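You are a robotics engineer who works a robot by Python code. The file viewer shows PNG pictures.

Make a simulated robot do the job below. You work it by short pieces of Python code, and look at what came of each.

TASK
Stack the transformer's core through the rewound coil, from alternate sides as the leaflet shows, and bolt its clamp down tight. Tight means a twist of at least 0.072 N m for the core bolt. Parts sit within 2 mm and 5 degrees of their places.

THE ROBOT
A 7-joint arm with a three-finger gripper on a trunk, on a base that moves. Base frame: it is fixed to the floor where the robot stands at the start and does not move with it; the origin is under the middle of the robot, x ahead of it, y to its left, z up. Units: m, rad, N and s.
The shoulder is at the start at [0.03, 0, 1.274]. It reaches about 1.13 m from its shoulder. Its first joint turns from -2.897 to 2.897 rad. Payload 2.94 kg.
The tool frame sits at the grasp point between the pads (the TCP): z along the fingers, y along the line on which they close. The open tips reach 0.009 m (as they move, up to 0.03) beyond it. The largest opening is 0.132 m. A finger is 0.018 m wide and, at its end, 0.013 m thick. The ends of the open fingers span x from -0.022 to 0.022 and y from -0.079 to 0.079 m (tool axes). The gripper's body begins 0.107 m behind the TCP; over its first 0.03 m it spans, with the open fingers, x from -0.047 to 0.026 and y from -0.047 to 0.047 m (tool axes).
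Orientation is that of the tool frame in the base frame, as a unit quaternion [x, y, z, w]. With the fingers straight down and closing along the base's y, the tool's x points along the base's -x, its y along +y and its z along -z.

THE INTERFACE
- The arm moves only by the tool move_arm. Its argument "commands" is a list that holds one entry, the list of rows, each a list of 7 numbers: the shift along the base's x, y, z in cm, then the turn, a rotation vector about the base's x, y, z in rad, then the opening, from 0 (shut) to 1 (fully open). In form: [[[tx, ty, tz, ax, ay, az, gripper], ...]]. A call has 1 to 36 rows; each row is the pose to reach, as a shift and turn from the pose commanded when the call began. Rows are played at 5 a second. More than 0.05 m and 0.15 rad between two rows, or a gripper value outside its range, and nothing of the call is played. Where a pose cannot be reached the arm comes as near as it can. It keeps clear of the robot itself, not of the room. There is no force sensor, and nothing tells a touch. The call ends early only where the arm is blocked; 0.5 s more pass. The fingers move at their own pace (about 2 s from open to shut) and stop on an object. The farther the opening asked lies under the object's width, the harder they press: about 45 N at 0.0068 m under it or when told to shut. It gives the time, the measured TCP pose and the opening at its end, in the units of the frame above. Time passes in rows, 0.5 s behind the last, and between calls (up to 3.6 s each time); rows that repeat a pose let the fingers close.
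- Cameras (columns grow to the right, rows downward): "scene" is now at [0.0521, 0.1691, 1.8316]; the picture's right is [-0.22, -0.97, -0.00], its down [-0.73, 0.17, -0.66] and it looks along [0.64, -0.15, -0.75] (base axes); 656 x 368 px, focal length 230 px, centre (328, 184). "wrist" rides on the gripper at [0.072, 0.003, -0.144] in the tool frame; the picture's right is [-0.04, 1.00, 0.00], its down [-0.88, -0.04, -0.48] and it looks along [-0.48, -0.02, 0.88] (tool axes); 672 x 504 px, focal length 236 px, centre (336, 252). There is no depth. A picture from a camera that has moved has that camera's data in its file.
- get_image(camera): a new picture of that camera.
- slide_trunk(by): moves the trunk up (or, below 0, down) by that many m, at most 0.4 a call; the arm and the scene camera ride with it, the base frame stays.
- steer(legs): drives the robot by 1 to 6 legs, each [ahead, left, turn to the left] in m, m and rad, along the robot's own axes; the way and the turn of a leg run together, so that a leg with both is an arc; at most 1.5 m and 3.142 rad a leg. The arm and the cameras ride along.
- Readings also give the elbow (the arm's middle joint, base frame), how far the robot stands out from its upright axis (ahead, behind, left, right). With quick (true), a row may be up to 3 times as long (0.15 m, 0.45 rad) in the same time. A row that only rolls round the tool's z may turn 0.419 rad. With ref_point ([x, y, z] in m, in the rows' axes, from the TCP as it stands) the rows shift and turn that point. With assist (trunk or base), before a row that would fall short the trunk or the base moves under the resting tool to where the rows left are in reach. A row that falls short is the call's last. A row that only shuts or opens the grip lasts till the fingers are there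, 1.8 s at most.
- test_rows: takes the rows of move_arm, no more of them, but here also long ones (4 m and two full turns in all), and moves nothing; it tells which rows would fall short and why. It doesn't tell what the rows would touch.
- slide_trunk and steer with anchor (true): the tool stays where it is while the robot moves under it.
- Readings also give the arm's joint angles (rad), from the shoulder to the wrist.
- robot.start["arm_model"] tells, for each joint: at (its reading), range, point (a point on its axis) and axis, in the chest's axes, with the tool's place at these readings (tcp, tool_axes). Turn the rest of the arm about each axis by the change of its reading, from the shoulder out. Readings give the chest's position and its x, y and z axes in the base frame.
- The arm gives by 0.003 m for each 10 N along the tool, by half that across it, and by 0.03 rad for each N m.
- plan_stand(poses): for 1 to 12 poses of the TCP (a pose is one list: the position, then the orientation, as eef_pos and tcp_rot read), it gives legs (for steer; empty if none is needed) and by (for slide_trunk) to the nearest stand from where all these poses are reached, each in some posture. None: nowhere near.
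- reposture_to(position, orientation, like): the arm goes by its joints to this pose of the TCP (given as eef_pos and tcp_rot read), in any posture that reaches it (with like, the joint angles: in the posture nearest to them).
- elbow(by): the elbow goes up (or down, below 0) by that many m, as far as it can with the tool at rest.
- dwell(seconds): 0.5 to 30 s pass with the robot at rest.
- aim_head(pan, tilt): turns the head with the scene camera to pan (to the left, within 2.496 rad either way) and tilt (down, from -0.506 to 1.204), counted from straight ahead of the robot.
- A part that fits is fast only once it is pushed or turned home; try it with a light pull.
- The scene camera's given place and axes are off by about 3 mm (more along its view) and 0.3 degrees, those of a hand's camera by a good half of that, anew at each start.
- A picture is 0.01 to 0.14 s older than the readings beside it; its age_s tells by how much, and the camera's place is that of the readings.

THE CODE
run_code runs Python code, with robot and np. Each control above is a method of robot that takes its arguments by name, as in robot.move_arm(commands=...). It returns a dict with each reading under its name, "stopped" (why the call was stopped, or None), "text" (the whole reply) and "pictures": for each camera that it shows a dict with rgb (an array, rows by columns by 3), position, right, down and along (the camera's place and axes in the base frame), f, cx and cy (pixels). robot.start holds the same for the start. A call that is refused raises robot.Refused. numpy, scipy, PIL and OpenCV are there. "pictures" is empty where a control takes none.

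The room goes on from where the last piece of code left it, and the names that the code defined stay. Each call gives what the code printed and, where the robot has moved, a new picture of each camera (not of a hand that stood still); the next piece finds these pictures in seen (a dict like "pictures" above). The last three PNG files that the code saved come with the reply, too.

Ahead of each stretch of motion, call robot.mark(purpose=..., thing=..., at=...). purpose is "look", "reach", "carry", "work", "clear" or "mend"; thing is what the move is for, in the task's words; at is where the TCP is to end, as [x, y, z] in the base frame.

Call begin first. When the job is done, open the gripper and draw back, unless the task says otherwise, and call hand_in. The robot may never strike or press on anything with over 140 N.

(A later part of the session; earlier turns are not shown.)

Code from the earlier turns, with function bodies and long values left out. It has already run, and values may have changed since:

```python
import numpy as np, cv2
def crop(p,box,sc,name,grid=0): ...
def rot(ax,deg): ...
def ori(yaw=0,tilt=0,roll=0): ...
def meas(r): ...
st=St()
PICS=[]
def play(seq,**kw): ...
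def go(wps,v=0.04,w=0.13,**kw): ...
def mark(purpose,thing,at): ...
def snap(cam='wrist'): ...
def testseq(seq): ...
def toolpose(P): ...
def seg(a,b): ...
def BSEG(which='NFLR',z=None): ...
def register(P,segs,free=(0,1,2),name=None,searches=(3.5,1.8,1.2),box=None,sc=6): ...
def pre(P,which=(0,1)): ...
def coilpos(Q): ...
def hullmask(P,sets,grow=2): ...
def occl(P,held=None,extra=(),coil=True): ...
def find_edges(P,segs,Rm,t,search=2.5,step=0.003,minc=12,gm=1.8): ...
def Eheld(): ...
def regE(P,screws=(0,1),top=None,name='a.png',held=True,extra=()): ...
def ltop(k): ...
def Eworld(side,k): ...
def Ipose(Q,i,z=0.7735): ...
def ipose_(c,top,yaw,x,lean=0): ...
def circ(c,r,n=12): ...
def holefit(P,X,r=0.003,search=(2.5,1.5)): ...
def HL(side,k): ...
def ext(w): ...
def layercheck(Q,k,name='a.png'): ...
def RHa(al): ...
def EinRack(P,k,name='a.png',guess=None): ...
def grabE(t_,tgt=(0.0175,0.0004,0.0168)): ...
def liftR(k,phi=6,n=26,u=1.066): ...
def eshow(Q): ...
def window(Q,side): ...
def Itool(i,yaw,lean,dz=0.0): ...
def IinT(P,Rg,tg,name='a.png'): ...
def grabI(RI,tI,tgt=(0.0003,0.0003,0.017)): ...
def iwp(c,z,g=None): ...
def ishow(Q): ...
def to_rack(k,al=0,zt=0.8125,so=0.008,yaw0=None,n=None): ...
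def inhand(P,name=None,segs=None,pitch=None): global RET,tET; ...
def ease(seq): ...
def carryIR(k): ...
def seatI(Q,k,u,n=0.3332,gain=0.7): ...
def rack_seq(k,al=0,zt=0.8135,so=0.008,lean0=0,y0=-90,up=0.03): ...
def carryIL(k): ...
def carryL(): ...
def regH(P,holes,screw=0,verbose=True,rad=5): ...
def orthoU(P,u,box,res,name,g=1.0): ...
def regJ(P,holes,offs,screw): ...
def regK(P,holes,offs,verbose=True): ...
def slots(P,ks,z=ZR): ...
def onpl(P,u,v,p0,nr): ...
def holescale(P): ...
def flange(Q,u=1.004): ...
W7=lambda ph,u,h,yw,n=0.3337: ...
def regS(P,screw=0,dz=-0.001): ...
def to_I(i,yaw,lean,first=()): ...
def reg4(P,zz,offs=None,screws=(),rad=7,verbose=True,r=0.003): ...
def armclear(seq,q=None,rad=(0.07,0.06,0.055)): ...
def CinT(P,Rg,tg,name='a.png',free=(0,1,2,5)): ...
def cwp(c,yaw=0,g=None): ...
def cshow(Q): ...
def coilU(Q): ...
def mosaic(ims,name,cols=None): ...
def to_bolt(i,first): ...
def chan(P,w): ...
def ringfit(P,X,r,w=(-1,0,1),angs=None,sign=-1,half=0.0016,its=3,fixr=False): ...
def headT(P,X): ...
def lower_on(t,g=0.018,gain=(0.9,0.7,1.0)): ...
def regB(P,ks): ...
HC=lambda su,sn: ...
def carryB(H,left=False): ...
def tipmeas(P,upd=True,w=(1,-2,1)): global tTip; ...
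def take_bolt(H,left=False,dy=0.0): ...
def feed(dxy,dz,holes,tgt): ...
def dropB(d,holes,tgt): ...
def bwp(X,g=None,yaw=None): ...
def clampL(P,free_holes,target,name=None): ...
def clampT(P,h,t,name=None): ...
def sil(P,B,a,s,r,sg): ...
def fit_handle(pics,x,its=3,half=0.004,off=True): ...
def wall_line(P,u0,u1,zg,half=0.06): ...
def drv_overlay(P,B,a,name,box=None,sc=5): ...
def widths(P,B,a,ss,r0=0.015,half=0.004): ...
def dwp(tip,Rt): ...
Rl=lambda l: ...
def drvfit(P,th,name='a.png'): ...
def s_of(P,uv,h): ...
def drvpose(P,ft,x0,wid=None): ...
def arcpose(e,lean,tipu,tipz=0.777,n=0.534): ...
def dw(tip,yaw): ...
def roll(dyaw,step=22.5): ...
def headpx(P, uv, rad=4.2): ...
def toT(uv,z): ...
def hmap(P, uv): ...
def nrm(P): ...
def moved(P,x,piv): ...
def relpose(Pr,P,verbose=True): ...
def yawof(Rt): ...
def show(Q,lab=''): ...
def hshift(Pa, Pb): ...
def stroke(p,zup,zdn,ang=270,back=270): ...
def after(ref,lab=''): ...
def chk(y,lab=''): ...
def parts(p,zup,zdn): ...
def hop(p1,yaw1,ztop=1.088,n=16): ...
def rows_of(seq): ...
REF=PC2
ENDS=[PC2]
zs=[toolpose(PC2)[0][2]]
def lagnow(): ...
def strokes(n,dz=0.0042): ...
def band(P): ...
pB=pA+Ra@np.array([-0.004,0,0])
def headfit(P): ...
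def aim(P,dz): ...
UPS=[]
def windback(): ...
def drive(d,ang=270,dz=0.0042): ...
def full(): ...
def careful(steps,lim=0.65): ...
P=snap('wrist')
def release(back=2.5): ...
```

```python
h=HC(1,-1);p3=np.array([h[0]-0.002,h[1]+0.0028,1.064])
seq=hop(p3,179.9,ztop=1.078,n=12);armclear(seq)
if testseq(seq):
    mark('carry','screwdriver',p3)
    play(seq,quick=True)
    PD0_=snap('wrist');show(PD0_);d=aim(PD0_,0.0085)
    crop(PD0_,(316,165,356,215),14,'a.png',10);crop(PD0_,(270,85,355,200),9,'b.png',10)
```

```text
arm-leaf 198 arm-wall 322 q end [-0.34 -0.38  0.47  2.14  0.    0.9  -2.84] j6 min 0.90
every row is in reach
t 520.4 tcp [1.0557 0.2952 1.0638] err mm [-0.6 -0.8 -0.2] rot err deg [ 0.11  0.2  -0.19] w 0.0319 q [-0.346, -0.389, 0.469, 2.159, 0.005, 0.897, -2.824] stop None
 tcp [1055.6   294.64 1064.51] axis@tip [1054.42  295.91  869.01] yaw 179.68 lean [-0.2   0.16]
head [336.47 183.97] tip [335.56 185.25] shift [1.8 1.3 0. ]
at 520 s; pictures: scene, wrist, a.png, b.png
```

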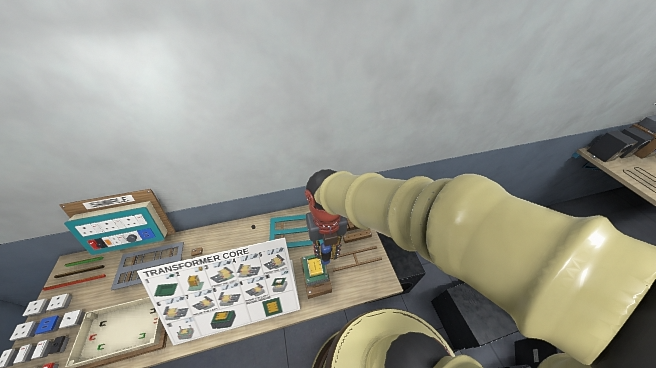

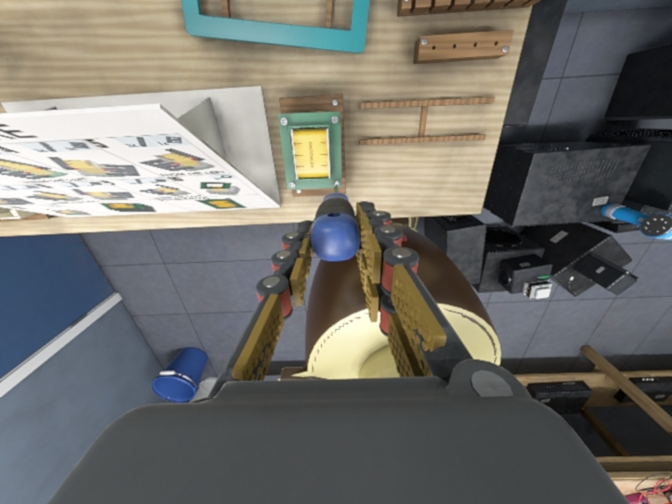

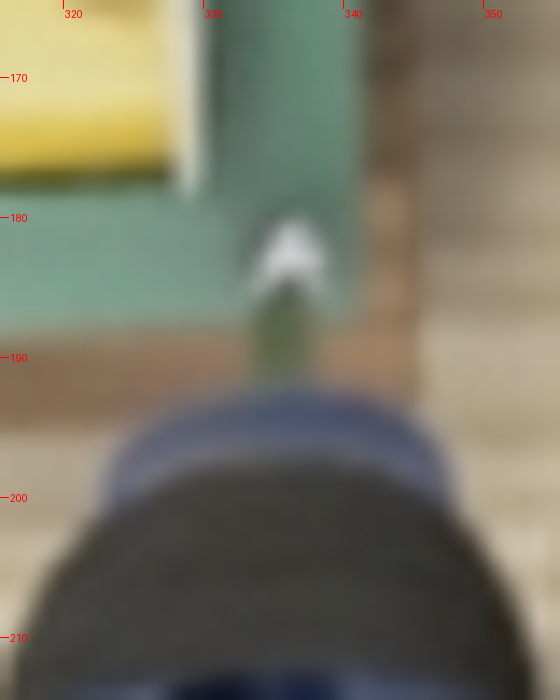

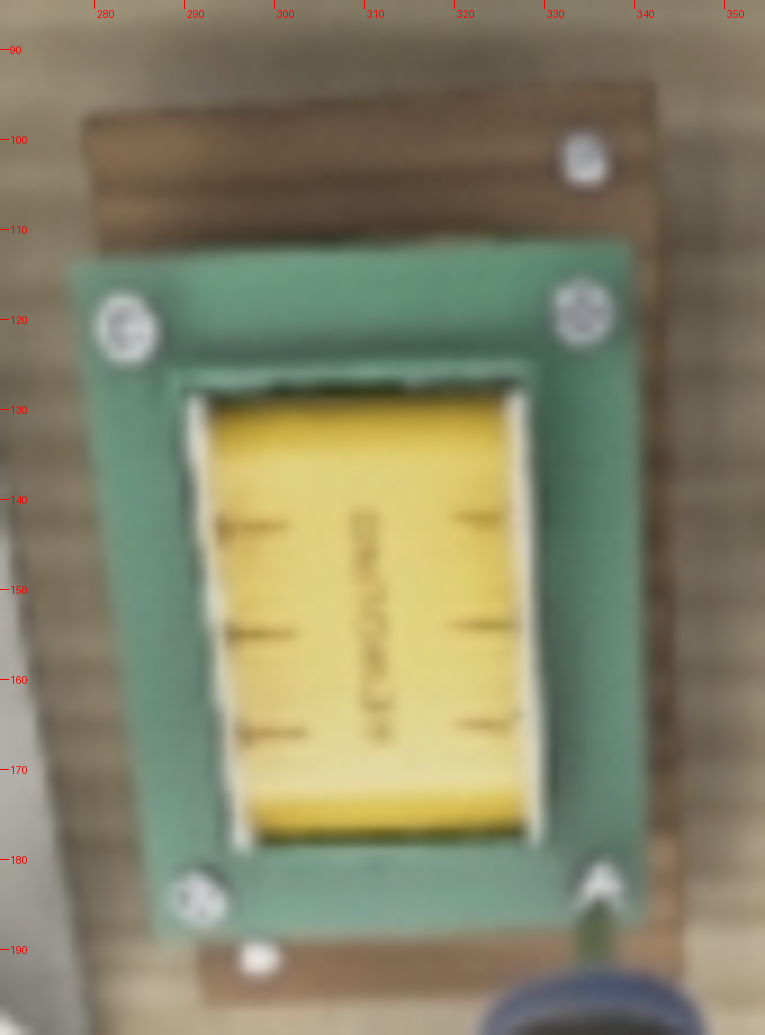

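```python
def first(P,d,ang):
    global pB,REF,ENDS,zs
    Ra=st.R.copy();a=st.p+Ra@d
    hh=headfit(P)+[0,0.15*(st.p[2]-1.0555)*1000];pB=st.p+Ra@np.array([(183.5-hh[1])*0.00143,d[1],0]);pB[2]=1.0518
    mark('work','core bolt',pB)
    play([(a-[0,0,0.001],Ra,st.g),(np.r_[a[:2],1.0585],Ra,st.g),(np.r_[a[:2],1.055],Ra,st.g),(np.r_[a[:2],1.0522],Ra,st.g)])
    P1=snap('wrist');Q=relpose(P,P1);dz=(toolpose(Q)[0][2]-toolpose(P)[0][2])*1000;print('went down',dz,'z',meas(st.r)[0][2],band(P1))
    mosaic([crop(P_,(320,172,350,207),18,'b.png',5) for P_ in (P,P1)],'b.png');return P1
def firststroke(ang):
    global REF,ENDS,zs
    Ra=st.R.copy();n=int(np.ceil(ang/22.5-1e-3))
    play([(pB,Ra,st.g)]+[(pB,rot('z',-ang*(i+1)/n)@Ra,st.g) for i in range(n)])
    REF=snap('wrist');ENDS=[REF];zs=[toolpose(REF)[0][2]];show(REF);print(band(REF),pB);crop(REF,(320,172,350,207),18,'a.png',5)
d[1]=0.001
P1=first(PD0_,d,314.9)
if meas(st.r)[0][2]<1.0565: firststroke(314.9)
```

```text
t 521.6 tcp [1.0577 0.2981 1.0586] err mm [0.4 0.3 6.4] rot err deg [0.21 0.15 0.16] w 0.0319 q [-0.344, -0.377, 0.478, 2.154, 0.002, 0.881, -2.833] stop None
rel n 64 med 0.11
went down -6.27648849852025 z 1.0586 [335.8981 197.5316]
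at 522 s; pictures: scene, wrist, b.png
```

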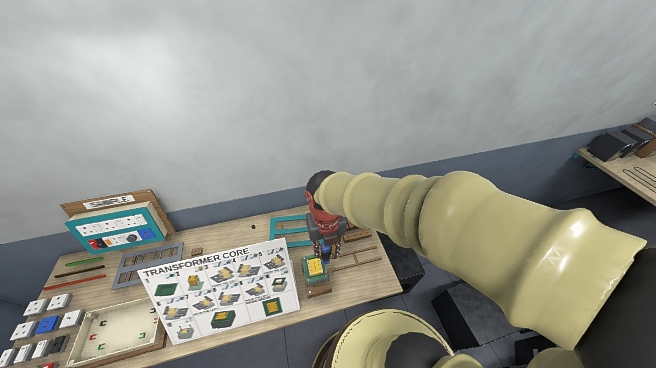

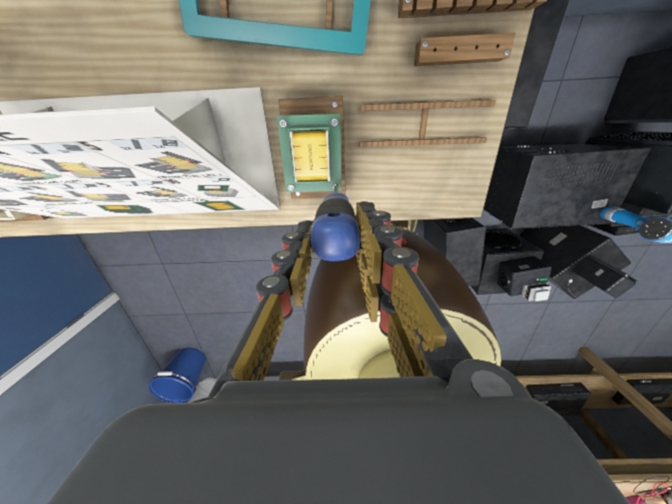

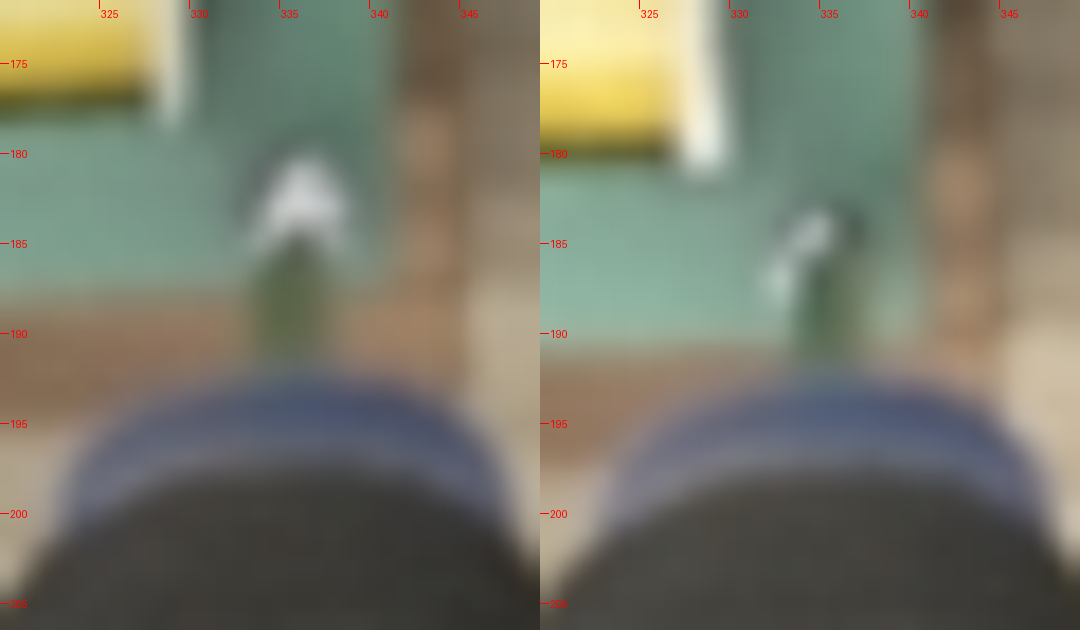

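```python
Ra=st.R.copy();a=st.p.copy();off=Ra.T@(a-pB);off[2]=0;print(off)
seq=[]
for i in range(6):
    Rr=rot('z',-7.49*(i+1))@Ra;p_=pB+Rr@off;p_[2]=1.0535;seq.append((p_,Rr,st.g))
mark('work','core bolt',seq[-1][0])
play(seq);P2=snap('wrist');show(P2);print(band(P2))
mosaic([crop(P_,(320,172,350,207),18,'a.png',5) for P_ in (P1,P2)],'a.png')
```

```text
[ 0.0025 -0.      0.    ]
t 523.2 tcp [1.0593 0.298  1.057 ] err mm [0.2 0.9 3.5] rot err deg [ 0.05 -0.25  0.11] w 0.0319 q [-0.346, -0.375, 0.476, 2.154, -0.005, 0.887, -2.042] stop None
 tcp [1058.19  295.74 1059.71] axis@tip [1059.31  296.64  864.22] yaw 135.08 lean [0.29 0.02]
[335.8408 197.571 ]
at 523 s; pictures: scene, wrist, a.png
```

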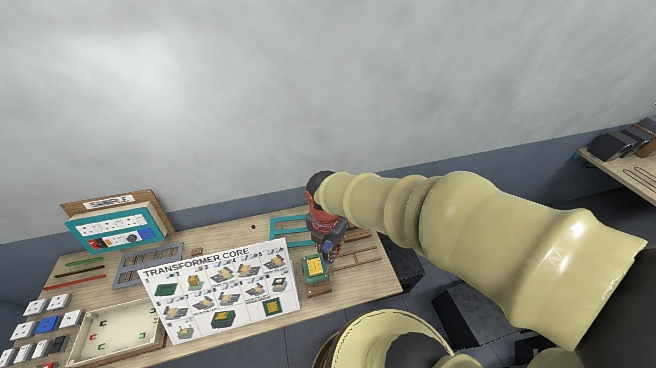

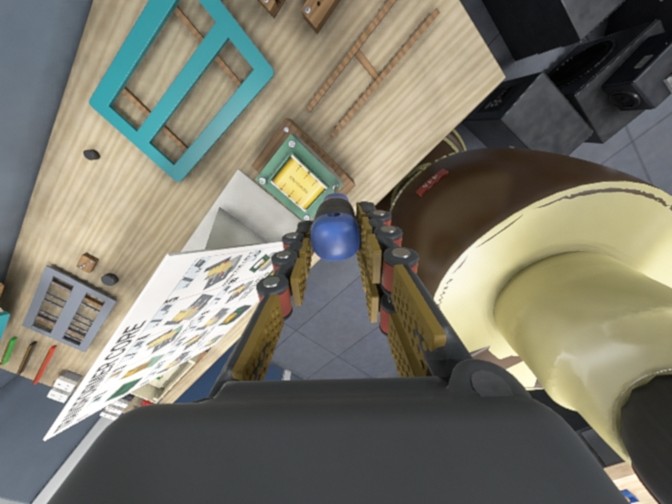

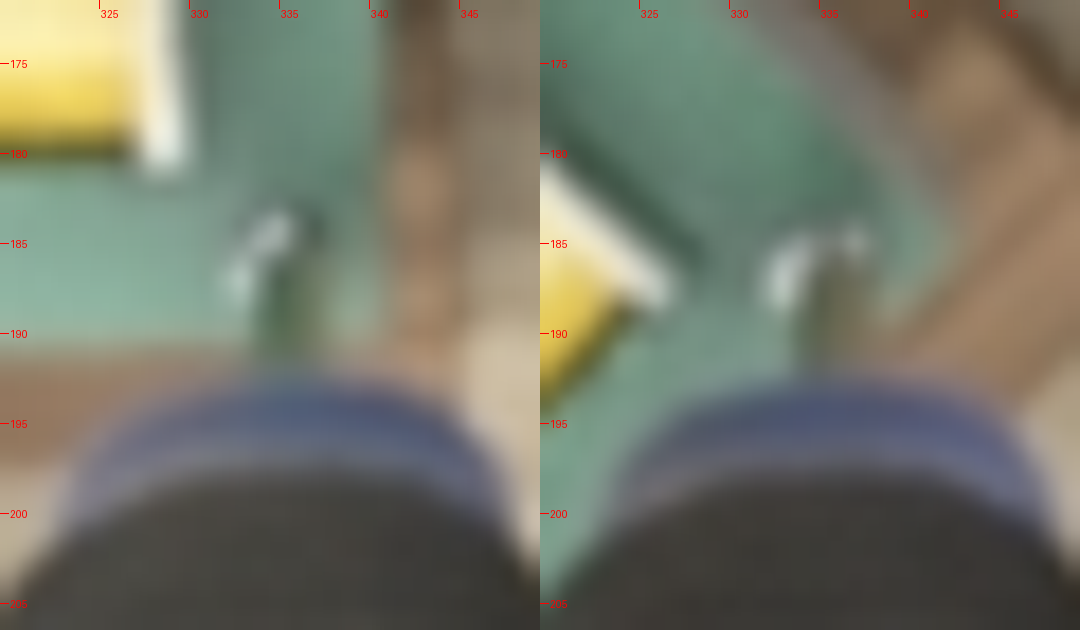

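```python
pU=np.r_[st.p[:2],1.0625]+st.R@np.array([-0.0005,-0.0008,0])
mark('mend','core bolt',pU)
go([(np.r_[st.p[:2],1.059],None,None,0.006),(pU,None,None,0.006)]);P3=snap('wrist');d=aim(P3,0.007);Q=relpose(P2,P3);show(P2);show(Q)
mosaic([crop(P_,(320,172,350,207),18,'a.png',5) for P_ in (P2,P3)],'a.png')
```

```text
t 524.0 tcp [1.0593 0.2957 1.0632] err mm [ 1.2 -1.6  0.7] rot err deg [-0.04 -0.32  0.11] w 0.0319 q [-0.344, -0.386, 0.469, 2.157, -0.003, 0.901, -2.042] stop None
head [334.85 186.18] tip [335.65 185.89] shift [-0.4 -1.1  0. ]
rel n 80 med 0.10
 tcp [1058.19  295.74 1059.71] axis@tip [1059.31  296.64  864.22] yaw 135.08 lean [0.29 0.02]
 tcp [1058.59  294.56 1065.31] axis@tip [1059.25  295.26  869.81] yaw 134.82 lean [ 0.15 -0.04]
at 524 s; pictures: scene, wrist, a.png
```

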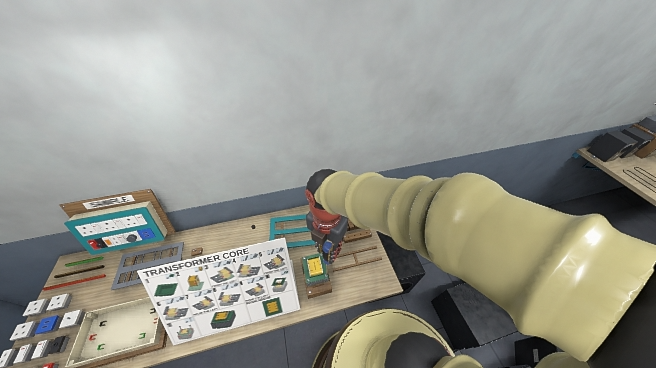

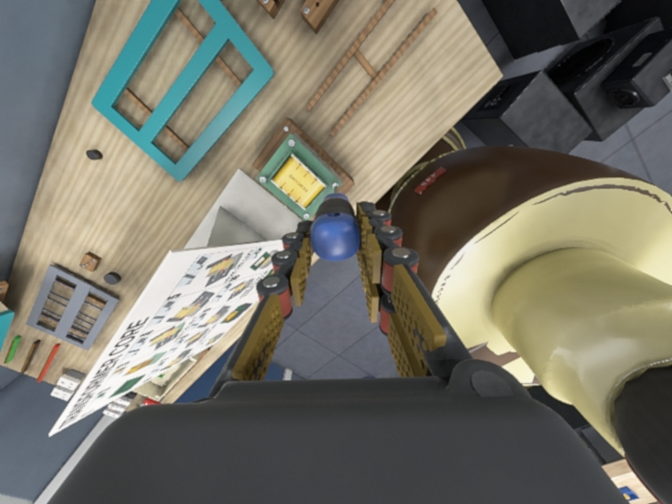

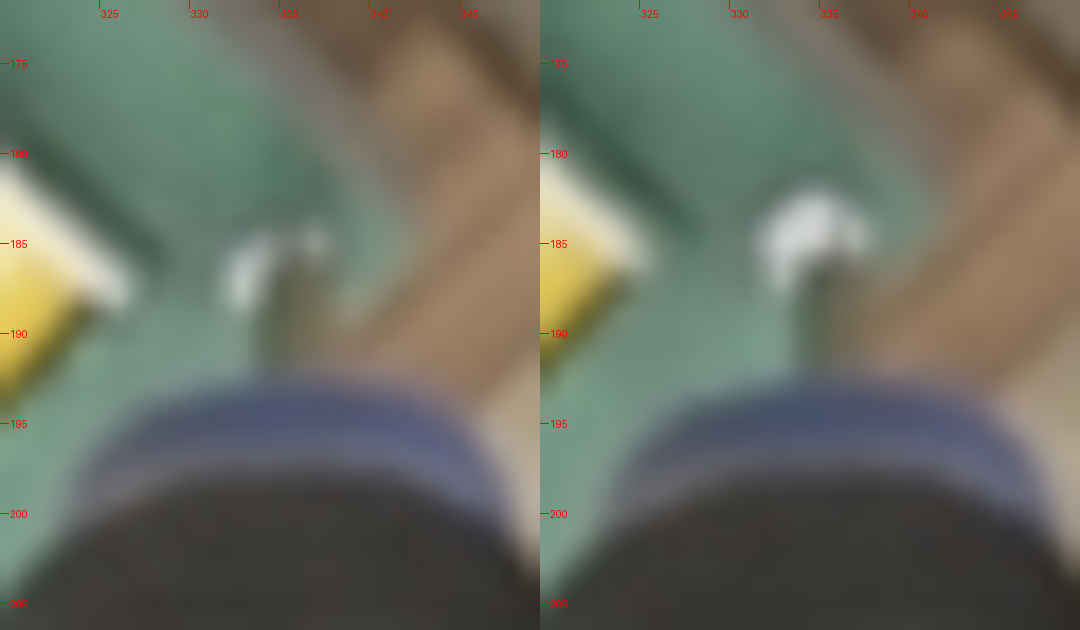

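```python
P4=first(P3,d,270);print(pB)
```

```text
t 525.3 tcp [1.0566 0.2954 1.0533] err mm [-0.5 -2.4  1.1] rot err deg [-0.04 -0.32  0.11] w 0.0319 q [-0.349, -0.375, 0.48, 2.159, -0.002, 0.878, -2.039] stop None
rel n 55 med 0.12
went down -8.179723353366253 z 1.0533 [335.9569 197.6071]
[1.0546 0.2954 1.0518]
at 525 s; pictures: scene, wrist, b.png
```

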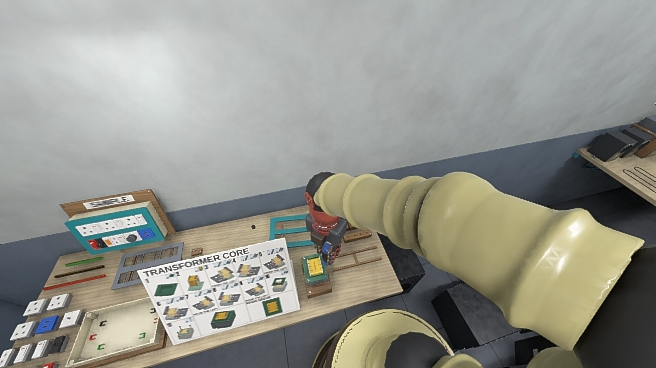

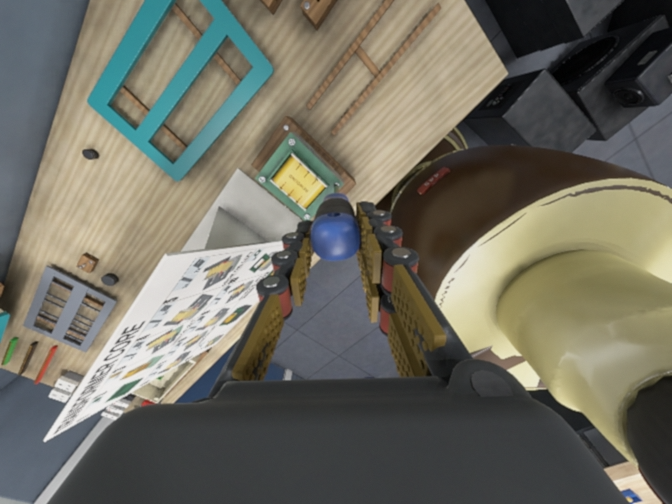

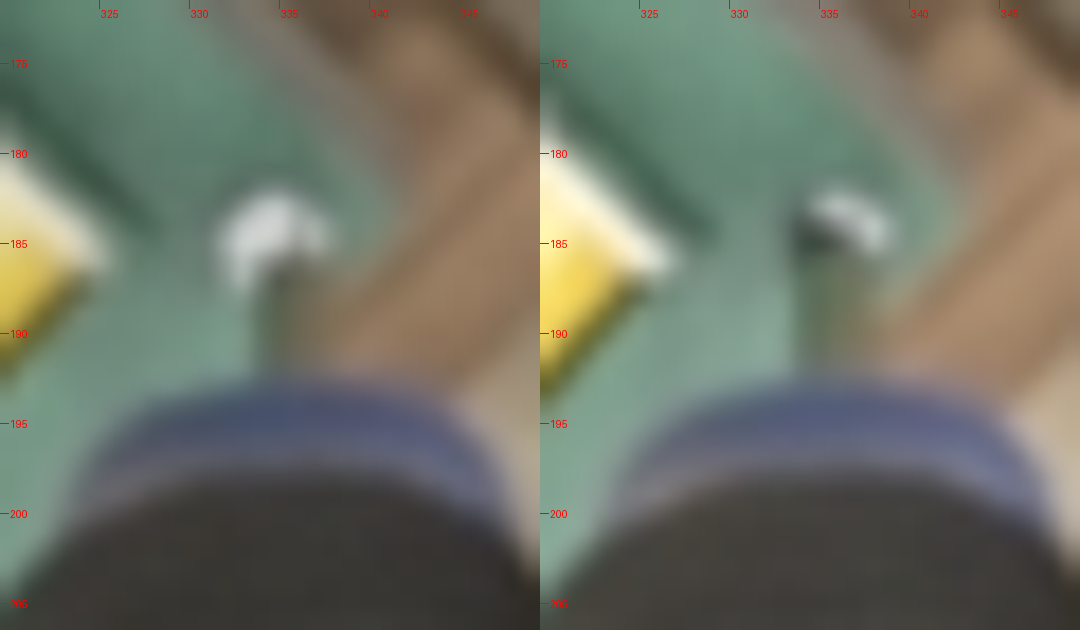

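```python
Ra=st.R.copy();a=st.p.copy();pT=a+Ra@np.array([-0.0088,0,0]);pB=a+Ra@np.array([-0.003,0.0004,0]);pB[2]=pT[2]=1.051
mark('work','core bolt',pB)
go([(np.r_[a[:2],1.051],None,None),(pT,None,None,0.0025)]);print(band(snap('wrist')))
firststroke(270)
```

```text
t 526.7 tcp [1.052  0.293  1.0539] err mm [1.1 1.4 2.9] rot err deg [ 0.21 -1.    0.11] w 0.0319 q [-0.386, -0.38, 0.48, 2.162, -0.023, 0.878, -1.99] stop None
[336.079  196.4289]
t 529.6 tcp [1.0553 0.2944 1.055 ] err mm [ 0.1 -1.   4. ] rot err deg [0.04 0.34 0.28] w 0.0319 q [-0.351, -0.377, 0.48, 2.162, 0.007, 0.871, 2.667] stop None
 tcp [1056.56  292.34 1055.42] axis@tip [1054.67  292.92  859.93] yaw -134.84 lean [-0.3   0.13]
[336.156  197.6287] [1.0552 0.2954 1.051 ]
at 530 s; pictures: scene, wrist, a.png
```

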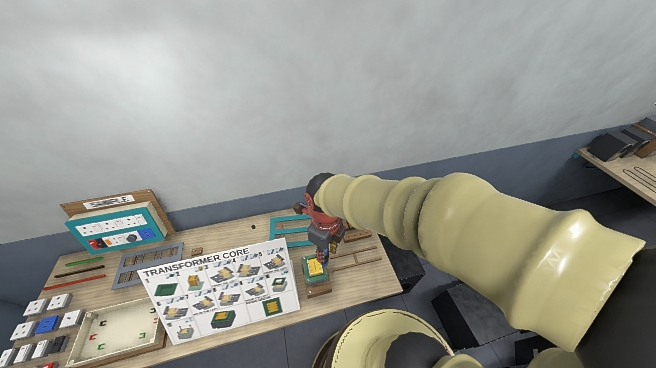

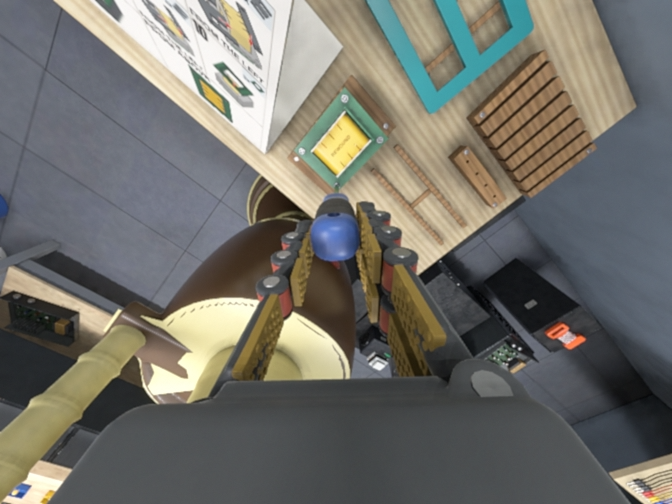

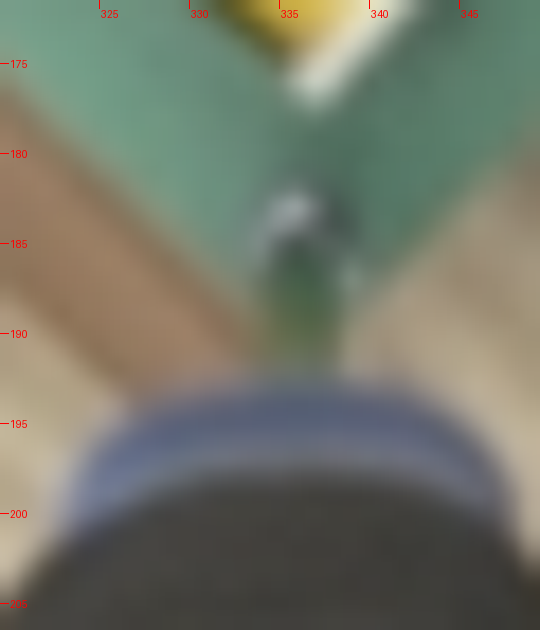

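```python
DP=np.array([0.003,0.0008,0])
def windback():
    Ra=st.R.copy();back=135-yawof(Ra);n=int(np.ceil(back/23));p1=np.r_[pB[:2],zs[-1]+0.0045];pU=np.r_[pB[:2],zs[-1]+0.0065]+ori(135)@DP
    mark('work','core bolt',pU)
    play([(p1,Ra,st.g),(pU,Ra,st.g)]+[(pU,rot('z',back*(i+1)/n)@Ra,st.g) for i in range(n)]);P=snap('wrist');UPS.append(P);return aim(P,0.0065)
def land(d):
    global DP
    Ra=st.R.copy();P=UPS[-1]
    if np.linalg.norm(d)>0.0012:
        play([(st.p+Ra@d*0.85-[0,0,0.0008],Ra,st.g)]);P=snap('wrist');UPS.append(P);d=aim(P,0.0057)
    a=st.p+Ra@d*0.85;z0=st.p[2];DP=Ra.T@(a-pB);DP[2]=0
    play([(a-[0,0,0.001],Ra,st.g),(np.r_[a[:2],zs[-1]+0.0005],Ra,st.g),(np.r_[a[:2],zs[-1]-0.0035],Ra,st.g)])
    P1=snap('wrist');Q=relpose(P,P1,False);z=z0+toolpose(Q)[0][2]-toolpose(P)[0][2];print('landed at %.1f, last end %.1f'%(z*1000,zs[-1]*1000),'DP',(DP*1000).round(1))
    mosaic([crop(P_,(320,172,350,207),12,'b.png',5) for P_ in (P,P1)],'b.png')
    return z<zs[-1]+0.0012
def turn(ang,dz=0.0042):
    Ra=st.R.copy();dn=np.r_[pB[:2],zs[-1]-dz];n=int(np.ceil(ang/22.5-1e-3))
    mark('work','core bolt',dn)
    play([(dn,Ra,st.g)]+[(dn,rot('z',-ang*(i+1)/n)@Ra,st.g) for i in range(n)])
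def careful(steps,lim=0.7):
    d=windback()
    if np.linalg.norm(d)>0.004: print('aim off');return None
    if not land(d): print('not seated');return None
    turn(steps[0]);lg=lagnow();print('yaw %.0f lag %.2f'%(yawof(st.R),lg))
    for a in steps[1:]:
        if lg>lim: break
        play(roll(-a));lg=lagnow();print('yaw %.0f lag %.2f'%(yawof(st.R),lg))
    if abs(yawof(st.R)+135)<1:
        after(REF,'end');print('adv %.2f total %.2f'%((zs[-2]-zs[-1])*1000,(zs[0]-zs[-1])*1000),band(ENDS[-1]).round(2))
    return lg
REF=dict(REF);REF['position']=REF['position']-[0,0,0.001];zs=[zs[0]-0.001]
careful([270])
```

```text
t 532.9 tcp [1.059  0.2962 1.0599] err mm [ 1.1 -0.7 -1. ] rot err deg [ 0.25  0.05 -0.05] w 0.0319 q [-0.344, -0.386, 0.469, 2.164, 0.0, 0.887, -2.046] stop None
head [336.14 185.96] tip [335.83 186.02] shift [0.1 0.4 0. ]
t 533.7 tcp [1.0587 0.2969 1.0545] err mm [0.5 0.1 3.6] rot err deg [ 0.04  0.32 -0.16] w 0.0319 q [-0.34, -0.375, 0.478, 2.164, 0.005, 0.871, -2.049] stop None
landed at 1054.6, last end 1054.4 DP [3.1 1.2 0. ]
t 536.8 tcp [1.0551 0.2941 1.0525] err mm [-0.1 -1.3  2.3] rot err deg [0.   0.   0.15] w 0.0319 q [-0.356, -0.375, 0.476, 2.166, 0.002, 0.869, 2.677] stop None
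yaw -135 lag 0.15
end tcp [1055.98  291.89 1053.53] axis@tip [1055.03  292.7   858.03] yaw -134.88 lean [-0.03  0.2 ]
give mm 3.31 handle [array([-0.02, -0.09]), array([-0.02,  0.14]), array([0.03, 0.05])]
adv 0.89 total 0.89 [336.12 197.5 ]
at 537 s; pictures: scene, wrist, b.png, a.png
```

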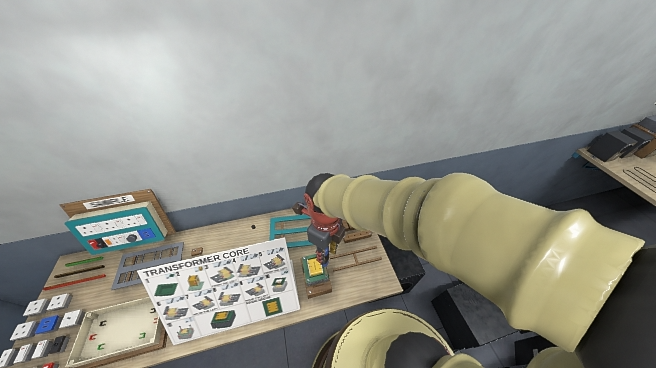

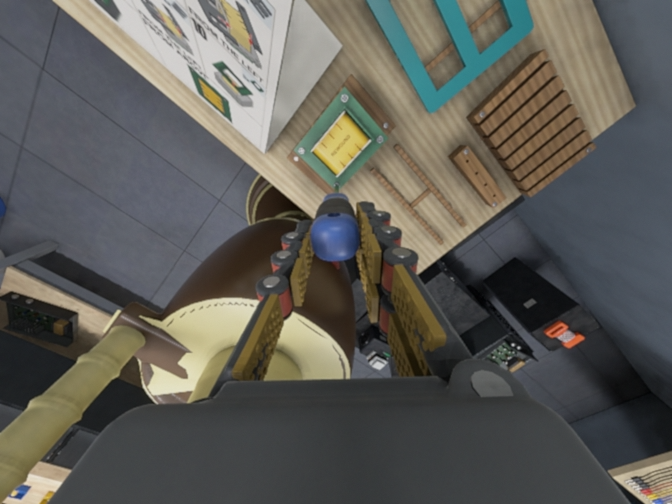

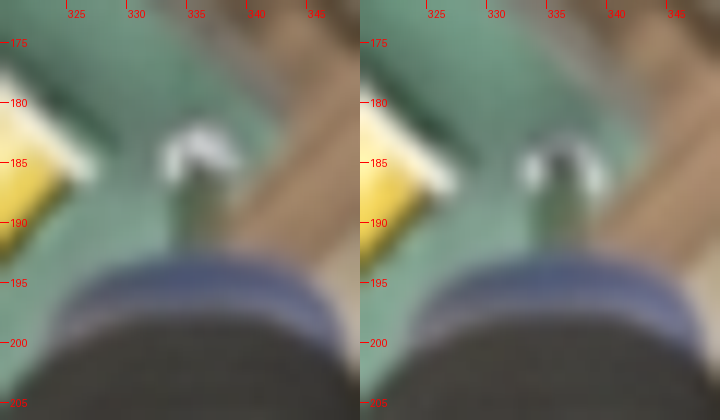

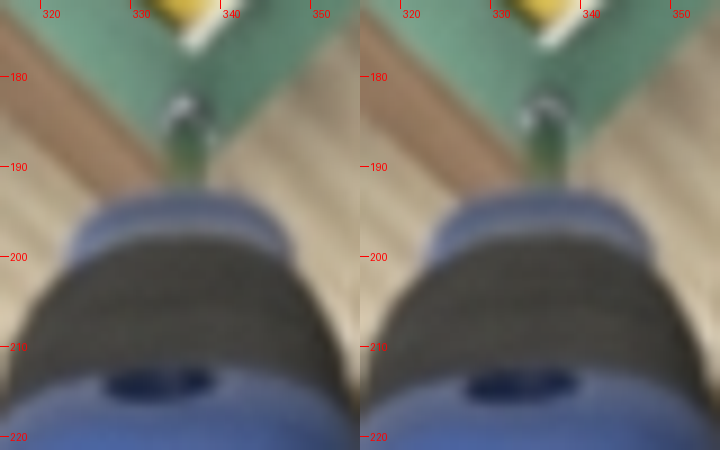

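```python
for k in range(2):
    lg=careful([270])
    if lg is None or lg>0.7 or not 0.3<(zs[-2]-zs[-1])*1000<1.1: print('check');break
```

```text
t 540.0 tcp [1.0579 0.2959 1.059 ] err mm [-0.3 -0.9 -1. ] rot err deg [0.09 0.07 0.07] w 0.0319 q [-0.342, -0.38, 0.468, 2.162, 0.003, 0.888, -2.047] stop None
head [335.98 185.51] tip [336.19 185.72] shift [ 0.3 -0.3  0. ]
t 541.0 tcp [1.0582 0.2966 1.0526] err mm [-0.1 -0.5  2.6] rot err deg [ 0.07 -0.09 -0.05] w 0.0319 q [-0.344, -0.37, 0.476, 2.162, 0.002, 0.871, -2.042] stop None
landed at 1054.4, last end 1053.5 DP [3.3 0.9 0. ]
t 544.0 tcp [1.0557 0.2949 1.0526] err mm [ 0.5 -0.6  3.3] rot err deg [-0.2   0.25  0.07] w 0.0319 q [-0.349, -0.37, 0.476, 2.162, 0.007, 0.871, 2.67] stop None
yaw -135 lag 0.07
end tcp [1056.62  292.27 1052.79] axis@tip [1055.22  292.34  857.29] yaw -135.02 lean [-0.16 -0.02]
give mm 3.46 handle [array([-0.07, -0.18]), array([0. , 0.1]), array([0.03, 0.18])]
adv 0.74 total 1.63 [335.89 197.41]
t 547.3 tcp [1.0574 0.2948 1.0596] err mm [-0.9 -2.3  0.3] rot err deg [ 0.39 -0.13 -0.28] w 0.0319 q [-0.349, -0.384, 0.468, 2.168, -0.007, 0.881, -2.028] stop None
head [336.26 186.28] tip [335.82 185.49] shift [-1.1  0.6  0. ]
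t 548.0 tcp [1.0581 0.2948 1.0575] err mm [ 0.2 -1.2 -1. ] rot err deg [ 0.38 -0.29 -0.16] w 0.0319 q [-0.353, -0.384, 0.469, 2.169, -0.007, 0.88, -2.026] stop None
head [338.57 187.77] tip [336.03 185.48] shift [-3.3  3.6  0. ]
t 549.0 tcp [1.0568 0.2904 1.0547] err mm [-1.4 -1.5  5.4] rot err deg [ 0.2  -0.43 -0.16] w 0.0319 q [-0.358, -0.379, 0.473, 2.169, -0.009, 0.878, -2.021] stop None
landed at 1056.4, last end 1052.8 DP [-0.4  4.5  0. ]
not seated
check
at 549 s; pictures: scene, wrist, a.png, b.png
```

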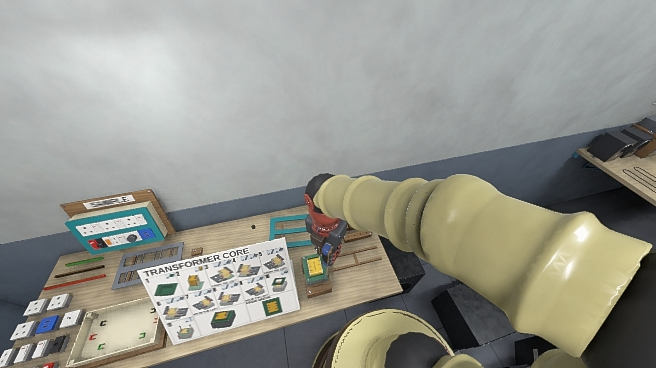

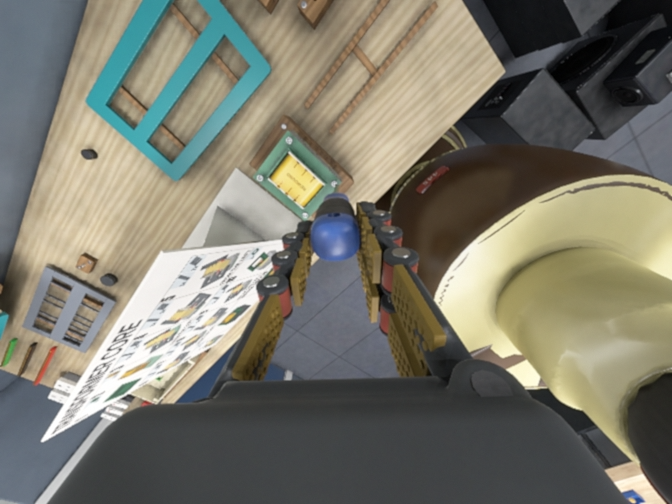

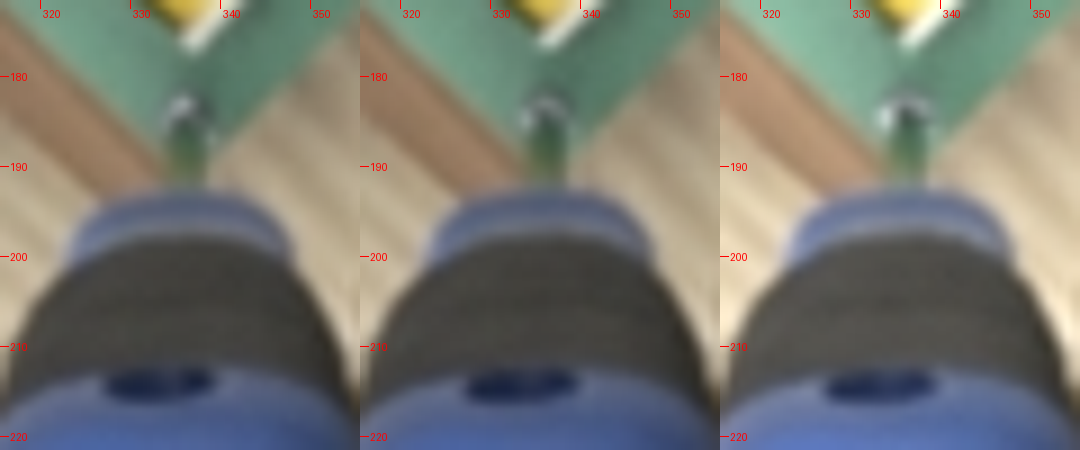

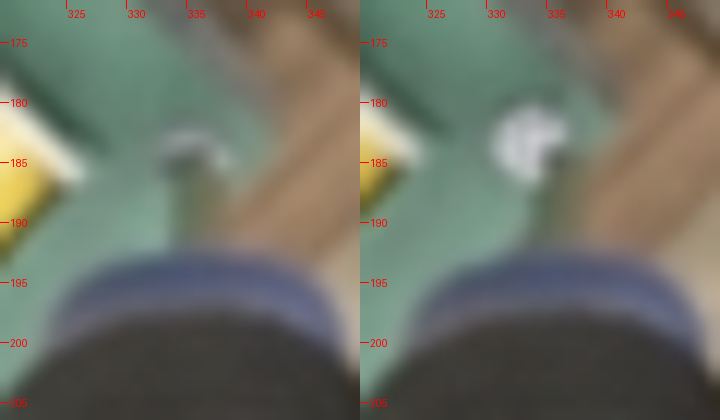

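```python
Ra=st.R.copy();DP=np.array([0.003,0.001,0]);pU=np.r_[pB[:2],zs[-1]+0.0075]+Ra@DP
mark('mend','core bolt',pU)
play([(np.r_[st.p[:2],pU[2]-0.002],Ra,st.g),(np.r_[st.p[:2],pU[2]],Ra,st.g),(pU,Ra,st.g)]);P=snap('wrist');UPS.append(P);d=aim(P,0.0075)
mosaic([crop(P_,(320,172,350,207),18,'a.png',5) for P_ in UPS[-3:]],'a.png')
```

```text
t 549.9 tcp [1.0582 0.2958 1.0589] err mm [ 0.1 -1.  -1.4] rot err deg [ 0.29 -0.36 -0.28] w 0.0319 q [-0.347, -0.382, 0.468, 2.166, -0.007, 0.885, -2.032] stop None
head [339.33 180.42] tip [336.15 185.82] shift [7.7 4.5 0. ]
at 550 s; pictures: scene, wrist, a.png
```

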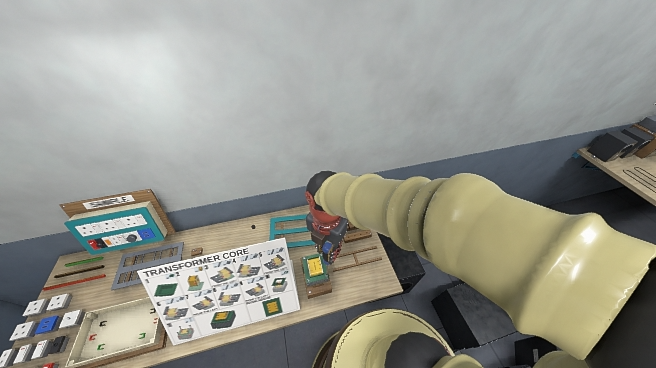

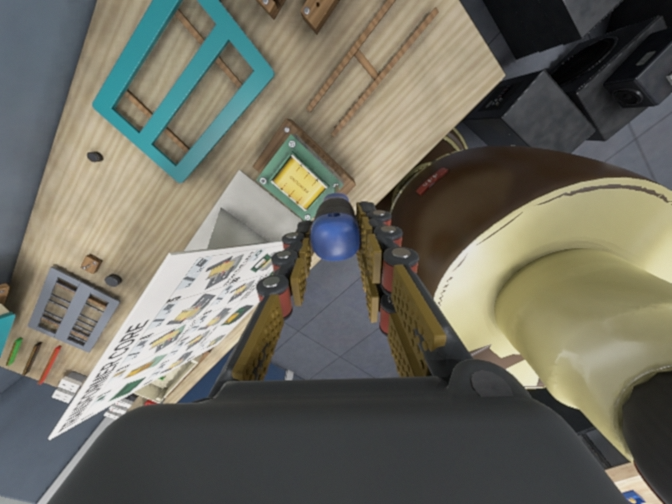

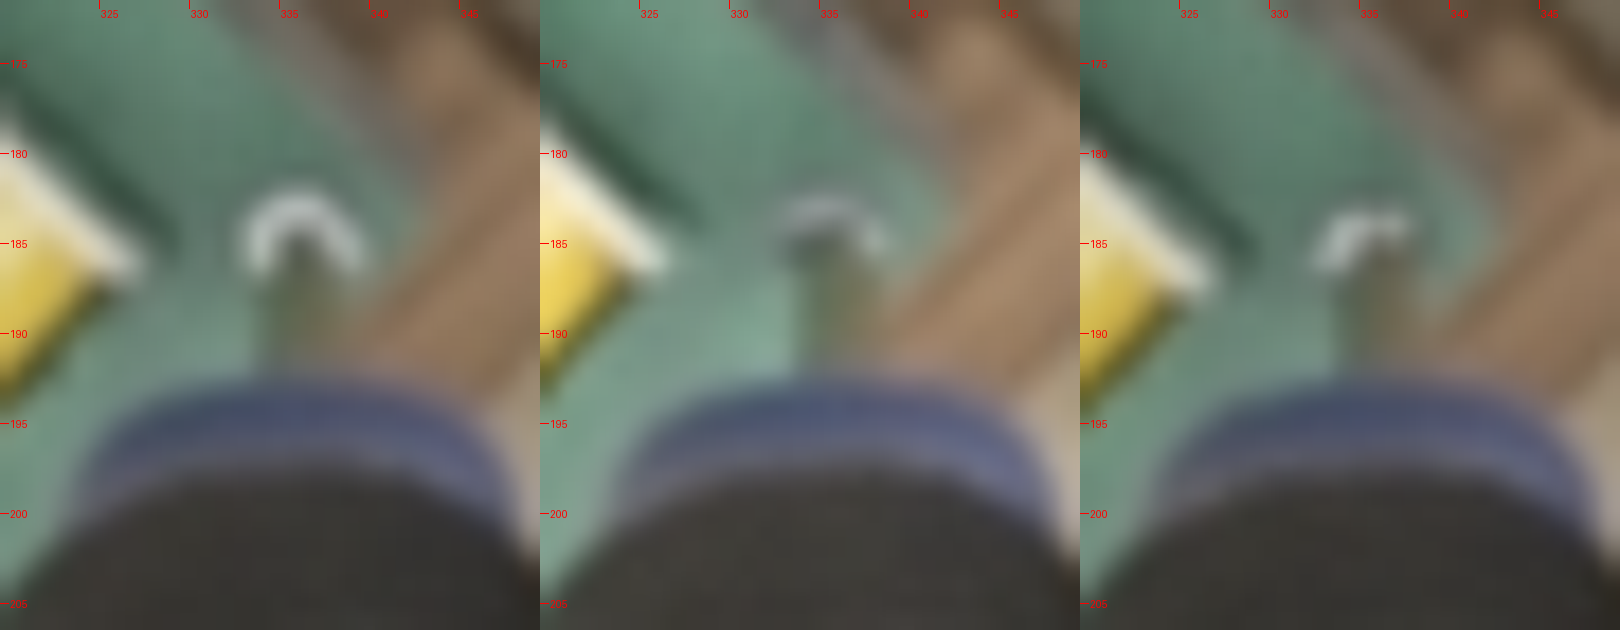

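```python
def tippx(P):
    b=band(P);return np.array([335.5+1.5*(b[0]-335.75),183.9+2.3*(b[1]-196.7)])
def tipw(Q):
    p,Rt=toolpose(Q);return p+Rt@toT(tippx(Q),0.1895)
def setbolt(P,h):
    # P: clear picture, h: height of the tip above its seat
    global BREF,BW
    BREF=P;p,Rt=toolpose(P);BW=p+Rt@toT(headfit(P),0.1895+h)
def aim(P,dz=None):
    Q=relpose(BREF,P,False);d=toolpose(Q)[1].T@(BW-tipw(Q));d[2]=0;d=st.R.T@np.r_[(BW-tipw(Q))[:2],0]
    print('shift',(d*1000).round(1),'height %.1f'%((tipw(Q)-BW)[2]*1000));return d
setbolt(UPS[-3],0.0065)
for P_ in UPS[-6:]+[P4]: aim(P_)
for P_ in PICS[-16:]:
    if 'R' in P_ and P_['rgb'].shape[0]==504 and abs(yawof(P_['R'])-135)<2: print(P_['tcp'],end=' ');aim(P_)
```

```text
shift [46.4 47.5  0. ] height 2.1
shift [0.3 0.6 0. ] height 7.6
shift [-0.1 -0.2  0. ] height 6.5
shift [-1.2  0.5  0. ] height 6.5
shift [-0.4 -0.6  0. ] height 5.0
shift [-1.8 -0.4  0. ] height 6.6
shift [0.6 0.4 0. ] height 2.2
[1.0593 0.298  1.057 ] shift [-2.  -0.2  0. ] height 4.8
[1.0593 0.2957 1.0632] shift [-0.9 -1.1  0. ] height 10.2
[1.0566 0.2954 1.0533] shift [0.6 0.4 0. ] height 2.2
[1.052  0.293  1.0539] shift [1.4 0.7 0. ] height 2.1
[1.059  0.2962 1.0599] shift [0.3 0.6 0. ] height 7.6
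[1.0587 0.2969 1.0545] shift [0.3 0.7 0. ] height 1.4
[1.0579 0.2959 1.059 ] shift [-0.1 -0.2  0. ] height 6.5
[1.0582 0.2966 1.0526] shift [0.6 0.9 0. ] height 0.6
[1.0574 0.2948 1.0596] shift [-1.2  0.5  0. ] height 6.5
[1.0581 0.2948 1.0575] shift [-0.4 -0.6  0. ] height 5.0
[1.0568 0.2904 1.0547] shift [ 2.5 -3.2  0. ] height 3.1
[1.0582 0.2958 1.0589] shift [-1.8 -0.4  0. ] height 6.6
at 550 s; pictures: none, as the robot has not moved
```

```python
BIAS=np.array([0.0003,0.0003,0])
def land(d):
    global DP
    Ra=st.R.copy();P=UPS[-1];d=d-BIAS
    if np.linalg.norm(d)>0.0016:
        play([(st.p+Ra@d*0.85-[0,0,0.0008],Ra,st.g)]);P=snap('wrist');UPS.append(P);d=aim(P)-BIAS
        if np.linalg.norm(d)>0.002: print('aim off');return False
    a=st.p+Ra@d*0.85;z0=st.p[2];DP=0.5*DP+0.5*Ra.T@(a-pB);DP[2]=0
    play([(a-[0,0,0.001],Ra,st.g),(np.r_[a[:2],zs[-1]+0.0005],Ra,st.g),(np.r_[a[:2],zs[-1]-0.0035],Ra,st.g)])
    P1=snap('wrist');Q=relpose(P,P1,False);z=z0+toolpose(Q)[0][2]-toolpose(P)[0][2];print('landed at %.1f, last end %.1f'%(z*1000,zs[-1]*1000),'DP',(DP*1000).round(1));aim(P1)
    mosaic([crop(P_,(320,172,350,207),12,'b.png',5) for P_ in (P,P1)],'b.png')
    return z<zs[-1]+0.0016
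def finish(steps,lim=0.7):
    turn(steps[0]);lg=lagnow();print('yaw %.0f lag %.2f'%(yawof(st.R),lg))
    for a in steps[1:]:
        if lg>lim: break
        play(roll(-a));lg=lagnow();print('yaw %.0f lag %.2f'%(yawof(st.R),lg))
    if abs(yawof(st.R)+135)<1:
        after(REF,'end');print('adv %.2f total %.2f'%((zs[-2]-zs[-1])*1000,(zs[0]-zs[-1])*1000),band(ENDS[-1]).round(2))
    return lg
def careful(steps,lim=0.7):
    d=windback()
    if np.linalg.norm(d)>0.004: print('aim off');return None
    if not land(d): print('not seated');return None
    return finish(steps,lim)
mark('work','core bolt',pB)
if land(aim(UPS[-1])): finish([270])
```

```text
shift [-1.8 -0.4  0. ] height 6.6
t 550.5 tcp [1.0575 0.2963 1.0583] err mm [ 1.1  0.3 -1.2] rot err deg [ 0.36 -0.45 -0.16] w 0.0319 q [-0.353, -0.38, 0.468, 2.166, -0.009, 0.883, -2.026] stop None
shift [-0.8  0.3  0. ] height 6.1
t 551.3 tcp [1.0554 0.2948 1.053 ] err mm [-0.3 -0.6  3.7] rot err deg [ 0.36 -0.45 -0.16] w 0.0319 q [-0.358, -0.375, 0.476, 2.168, -0.01, 0.866, -2.019] stop None
landed at 1053.2, last end 1052.8 DP [1.6 0.7 0. ]
shift [0.9 0.1 0. ] height -0.0
t 554.3 tcp [1.0557 0.2949 1.0513] err mm [ 0.5 -0.6  2.7] rot err deg [0.15 0.33 0.07] w 0.0319 q [-0.347, -0.374, 0.476, 2.168, 0.009, 0.864, 2.665] stop None
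yaw -135 lag 0.07
end tcp [1057.23  292.48 1052.33] axis@tip [1055.05  293.02  856.84] yaw -134.94 lean [-0.39  0.12]
give mm 3.74 handle [array([-0.1 ,  0.01]), array([0.03, 0.09]), array([0.05, 0.14])]
adv 0.46 total 2.09 [335.89 197.63]
at 554 s; pictures: scene, wrist, b.png, a.png
```

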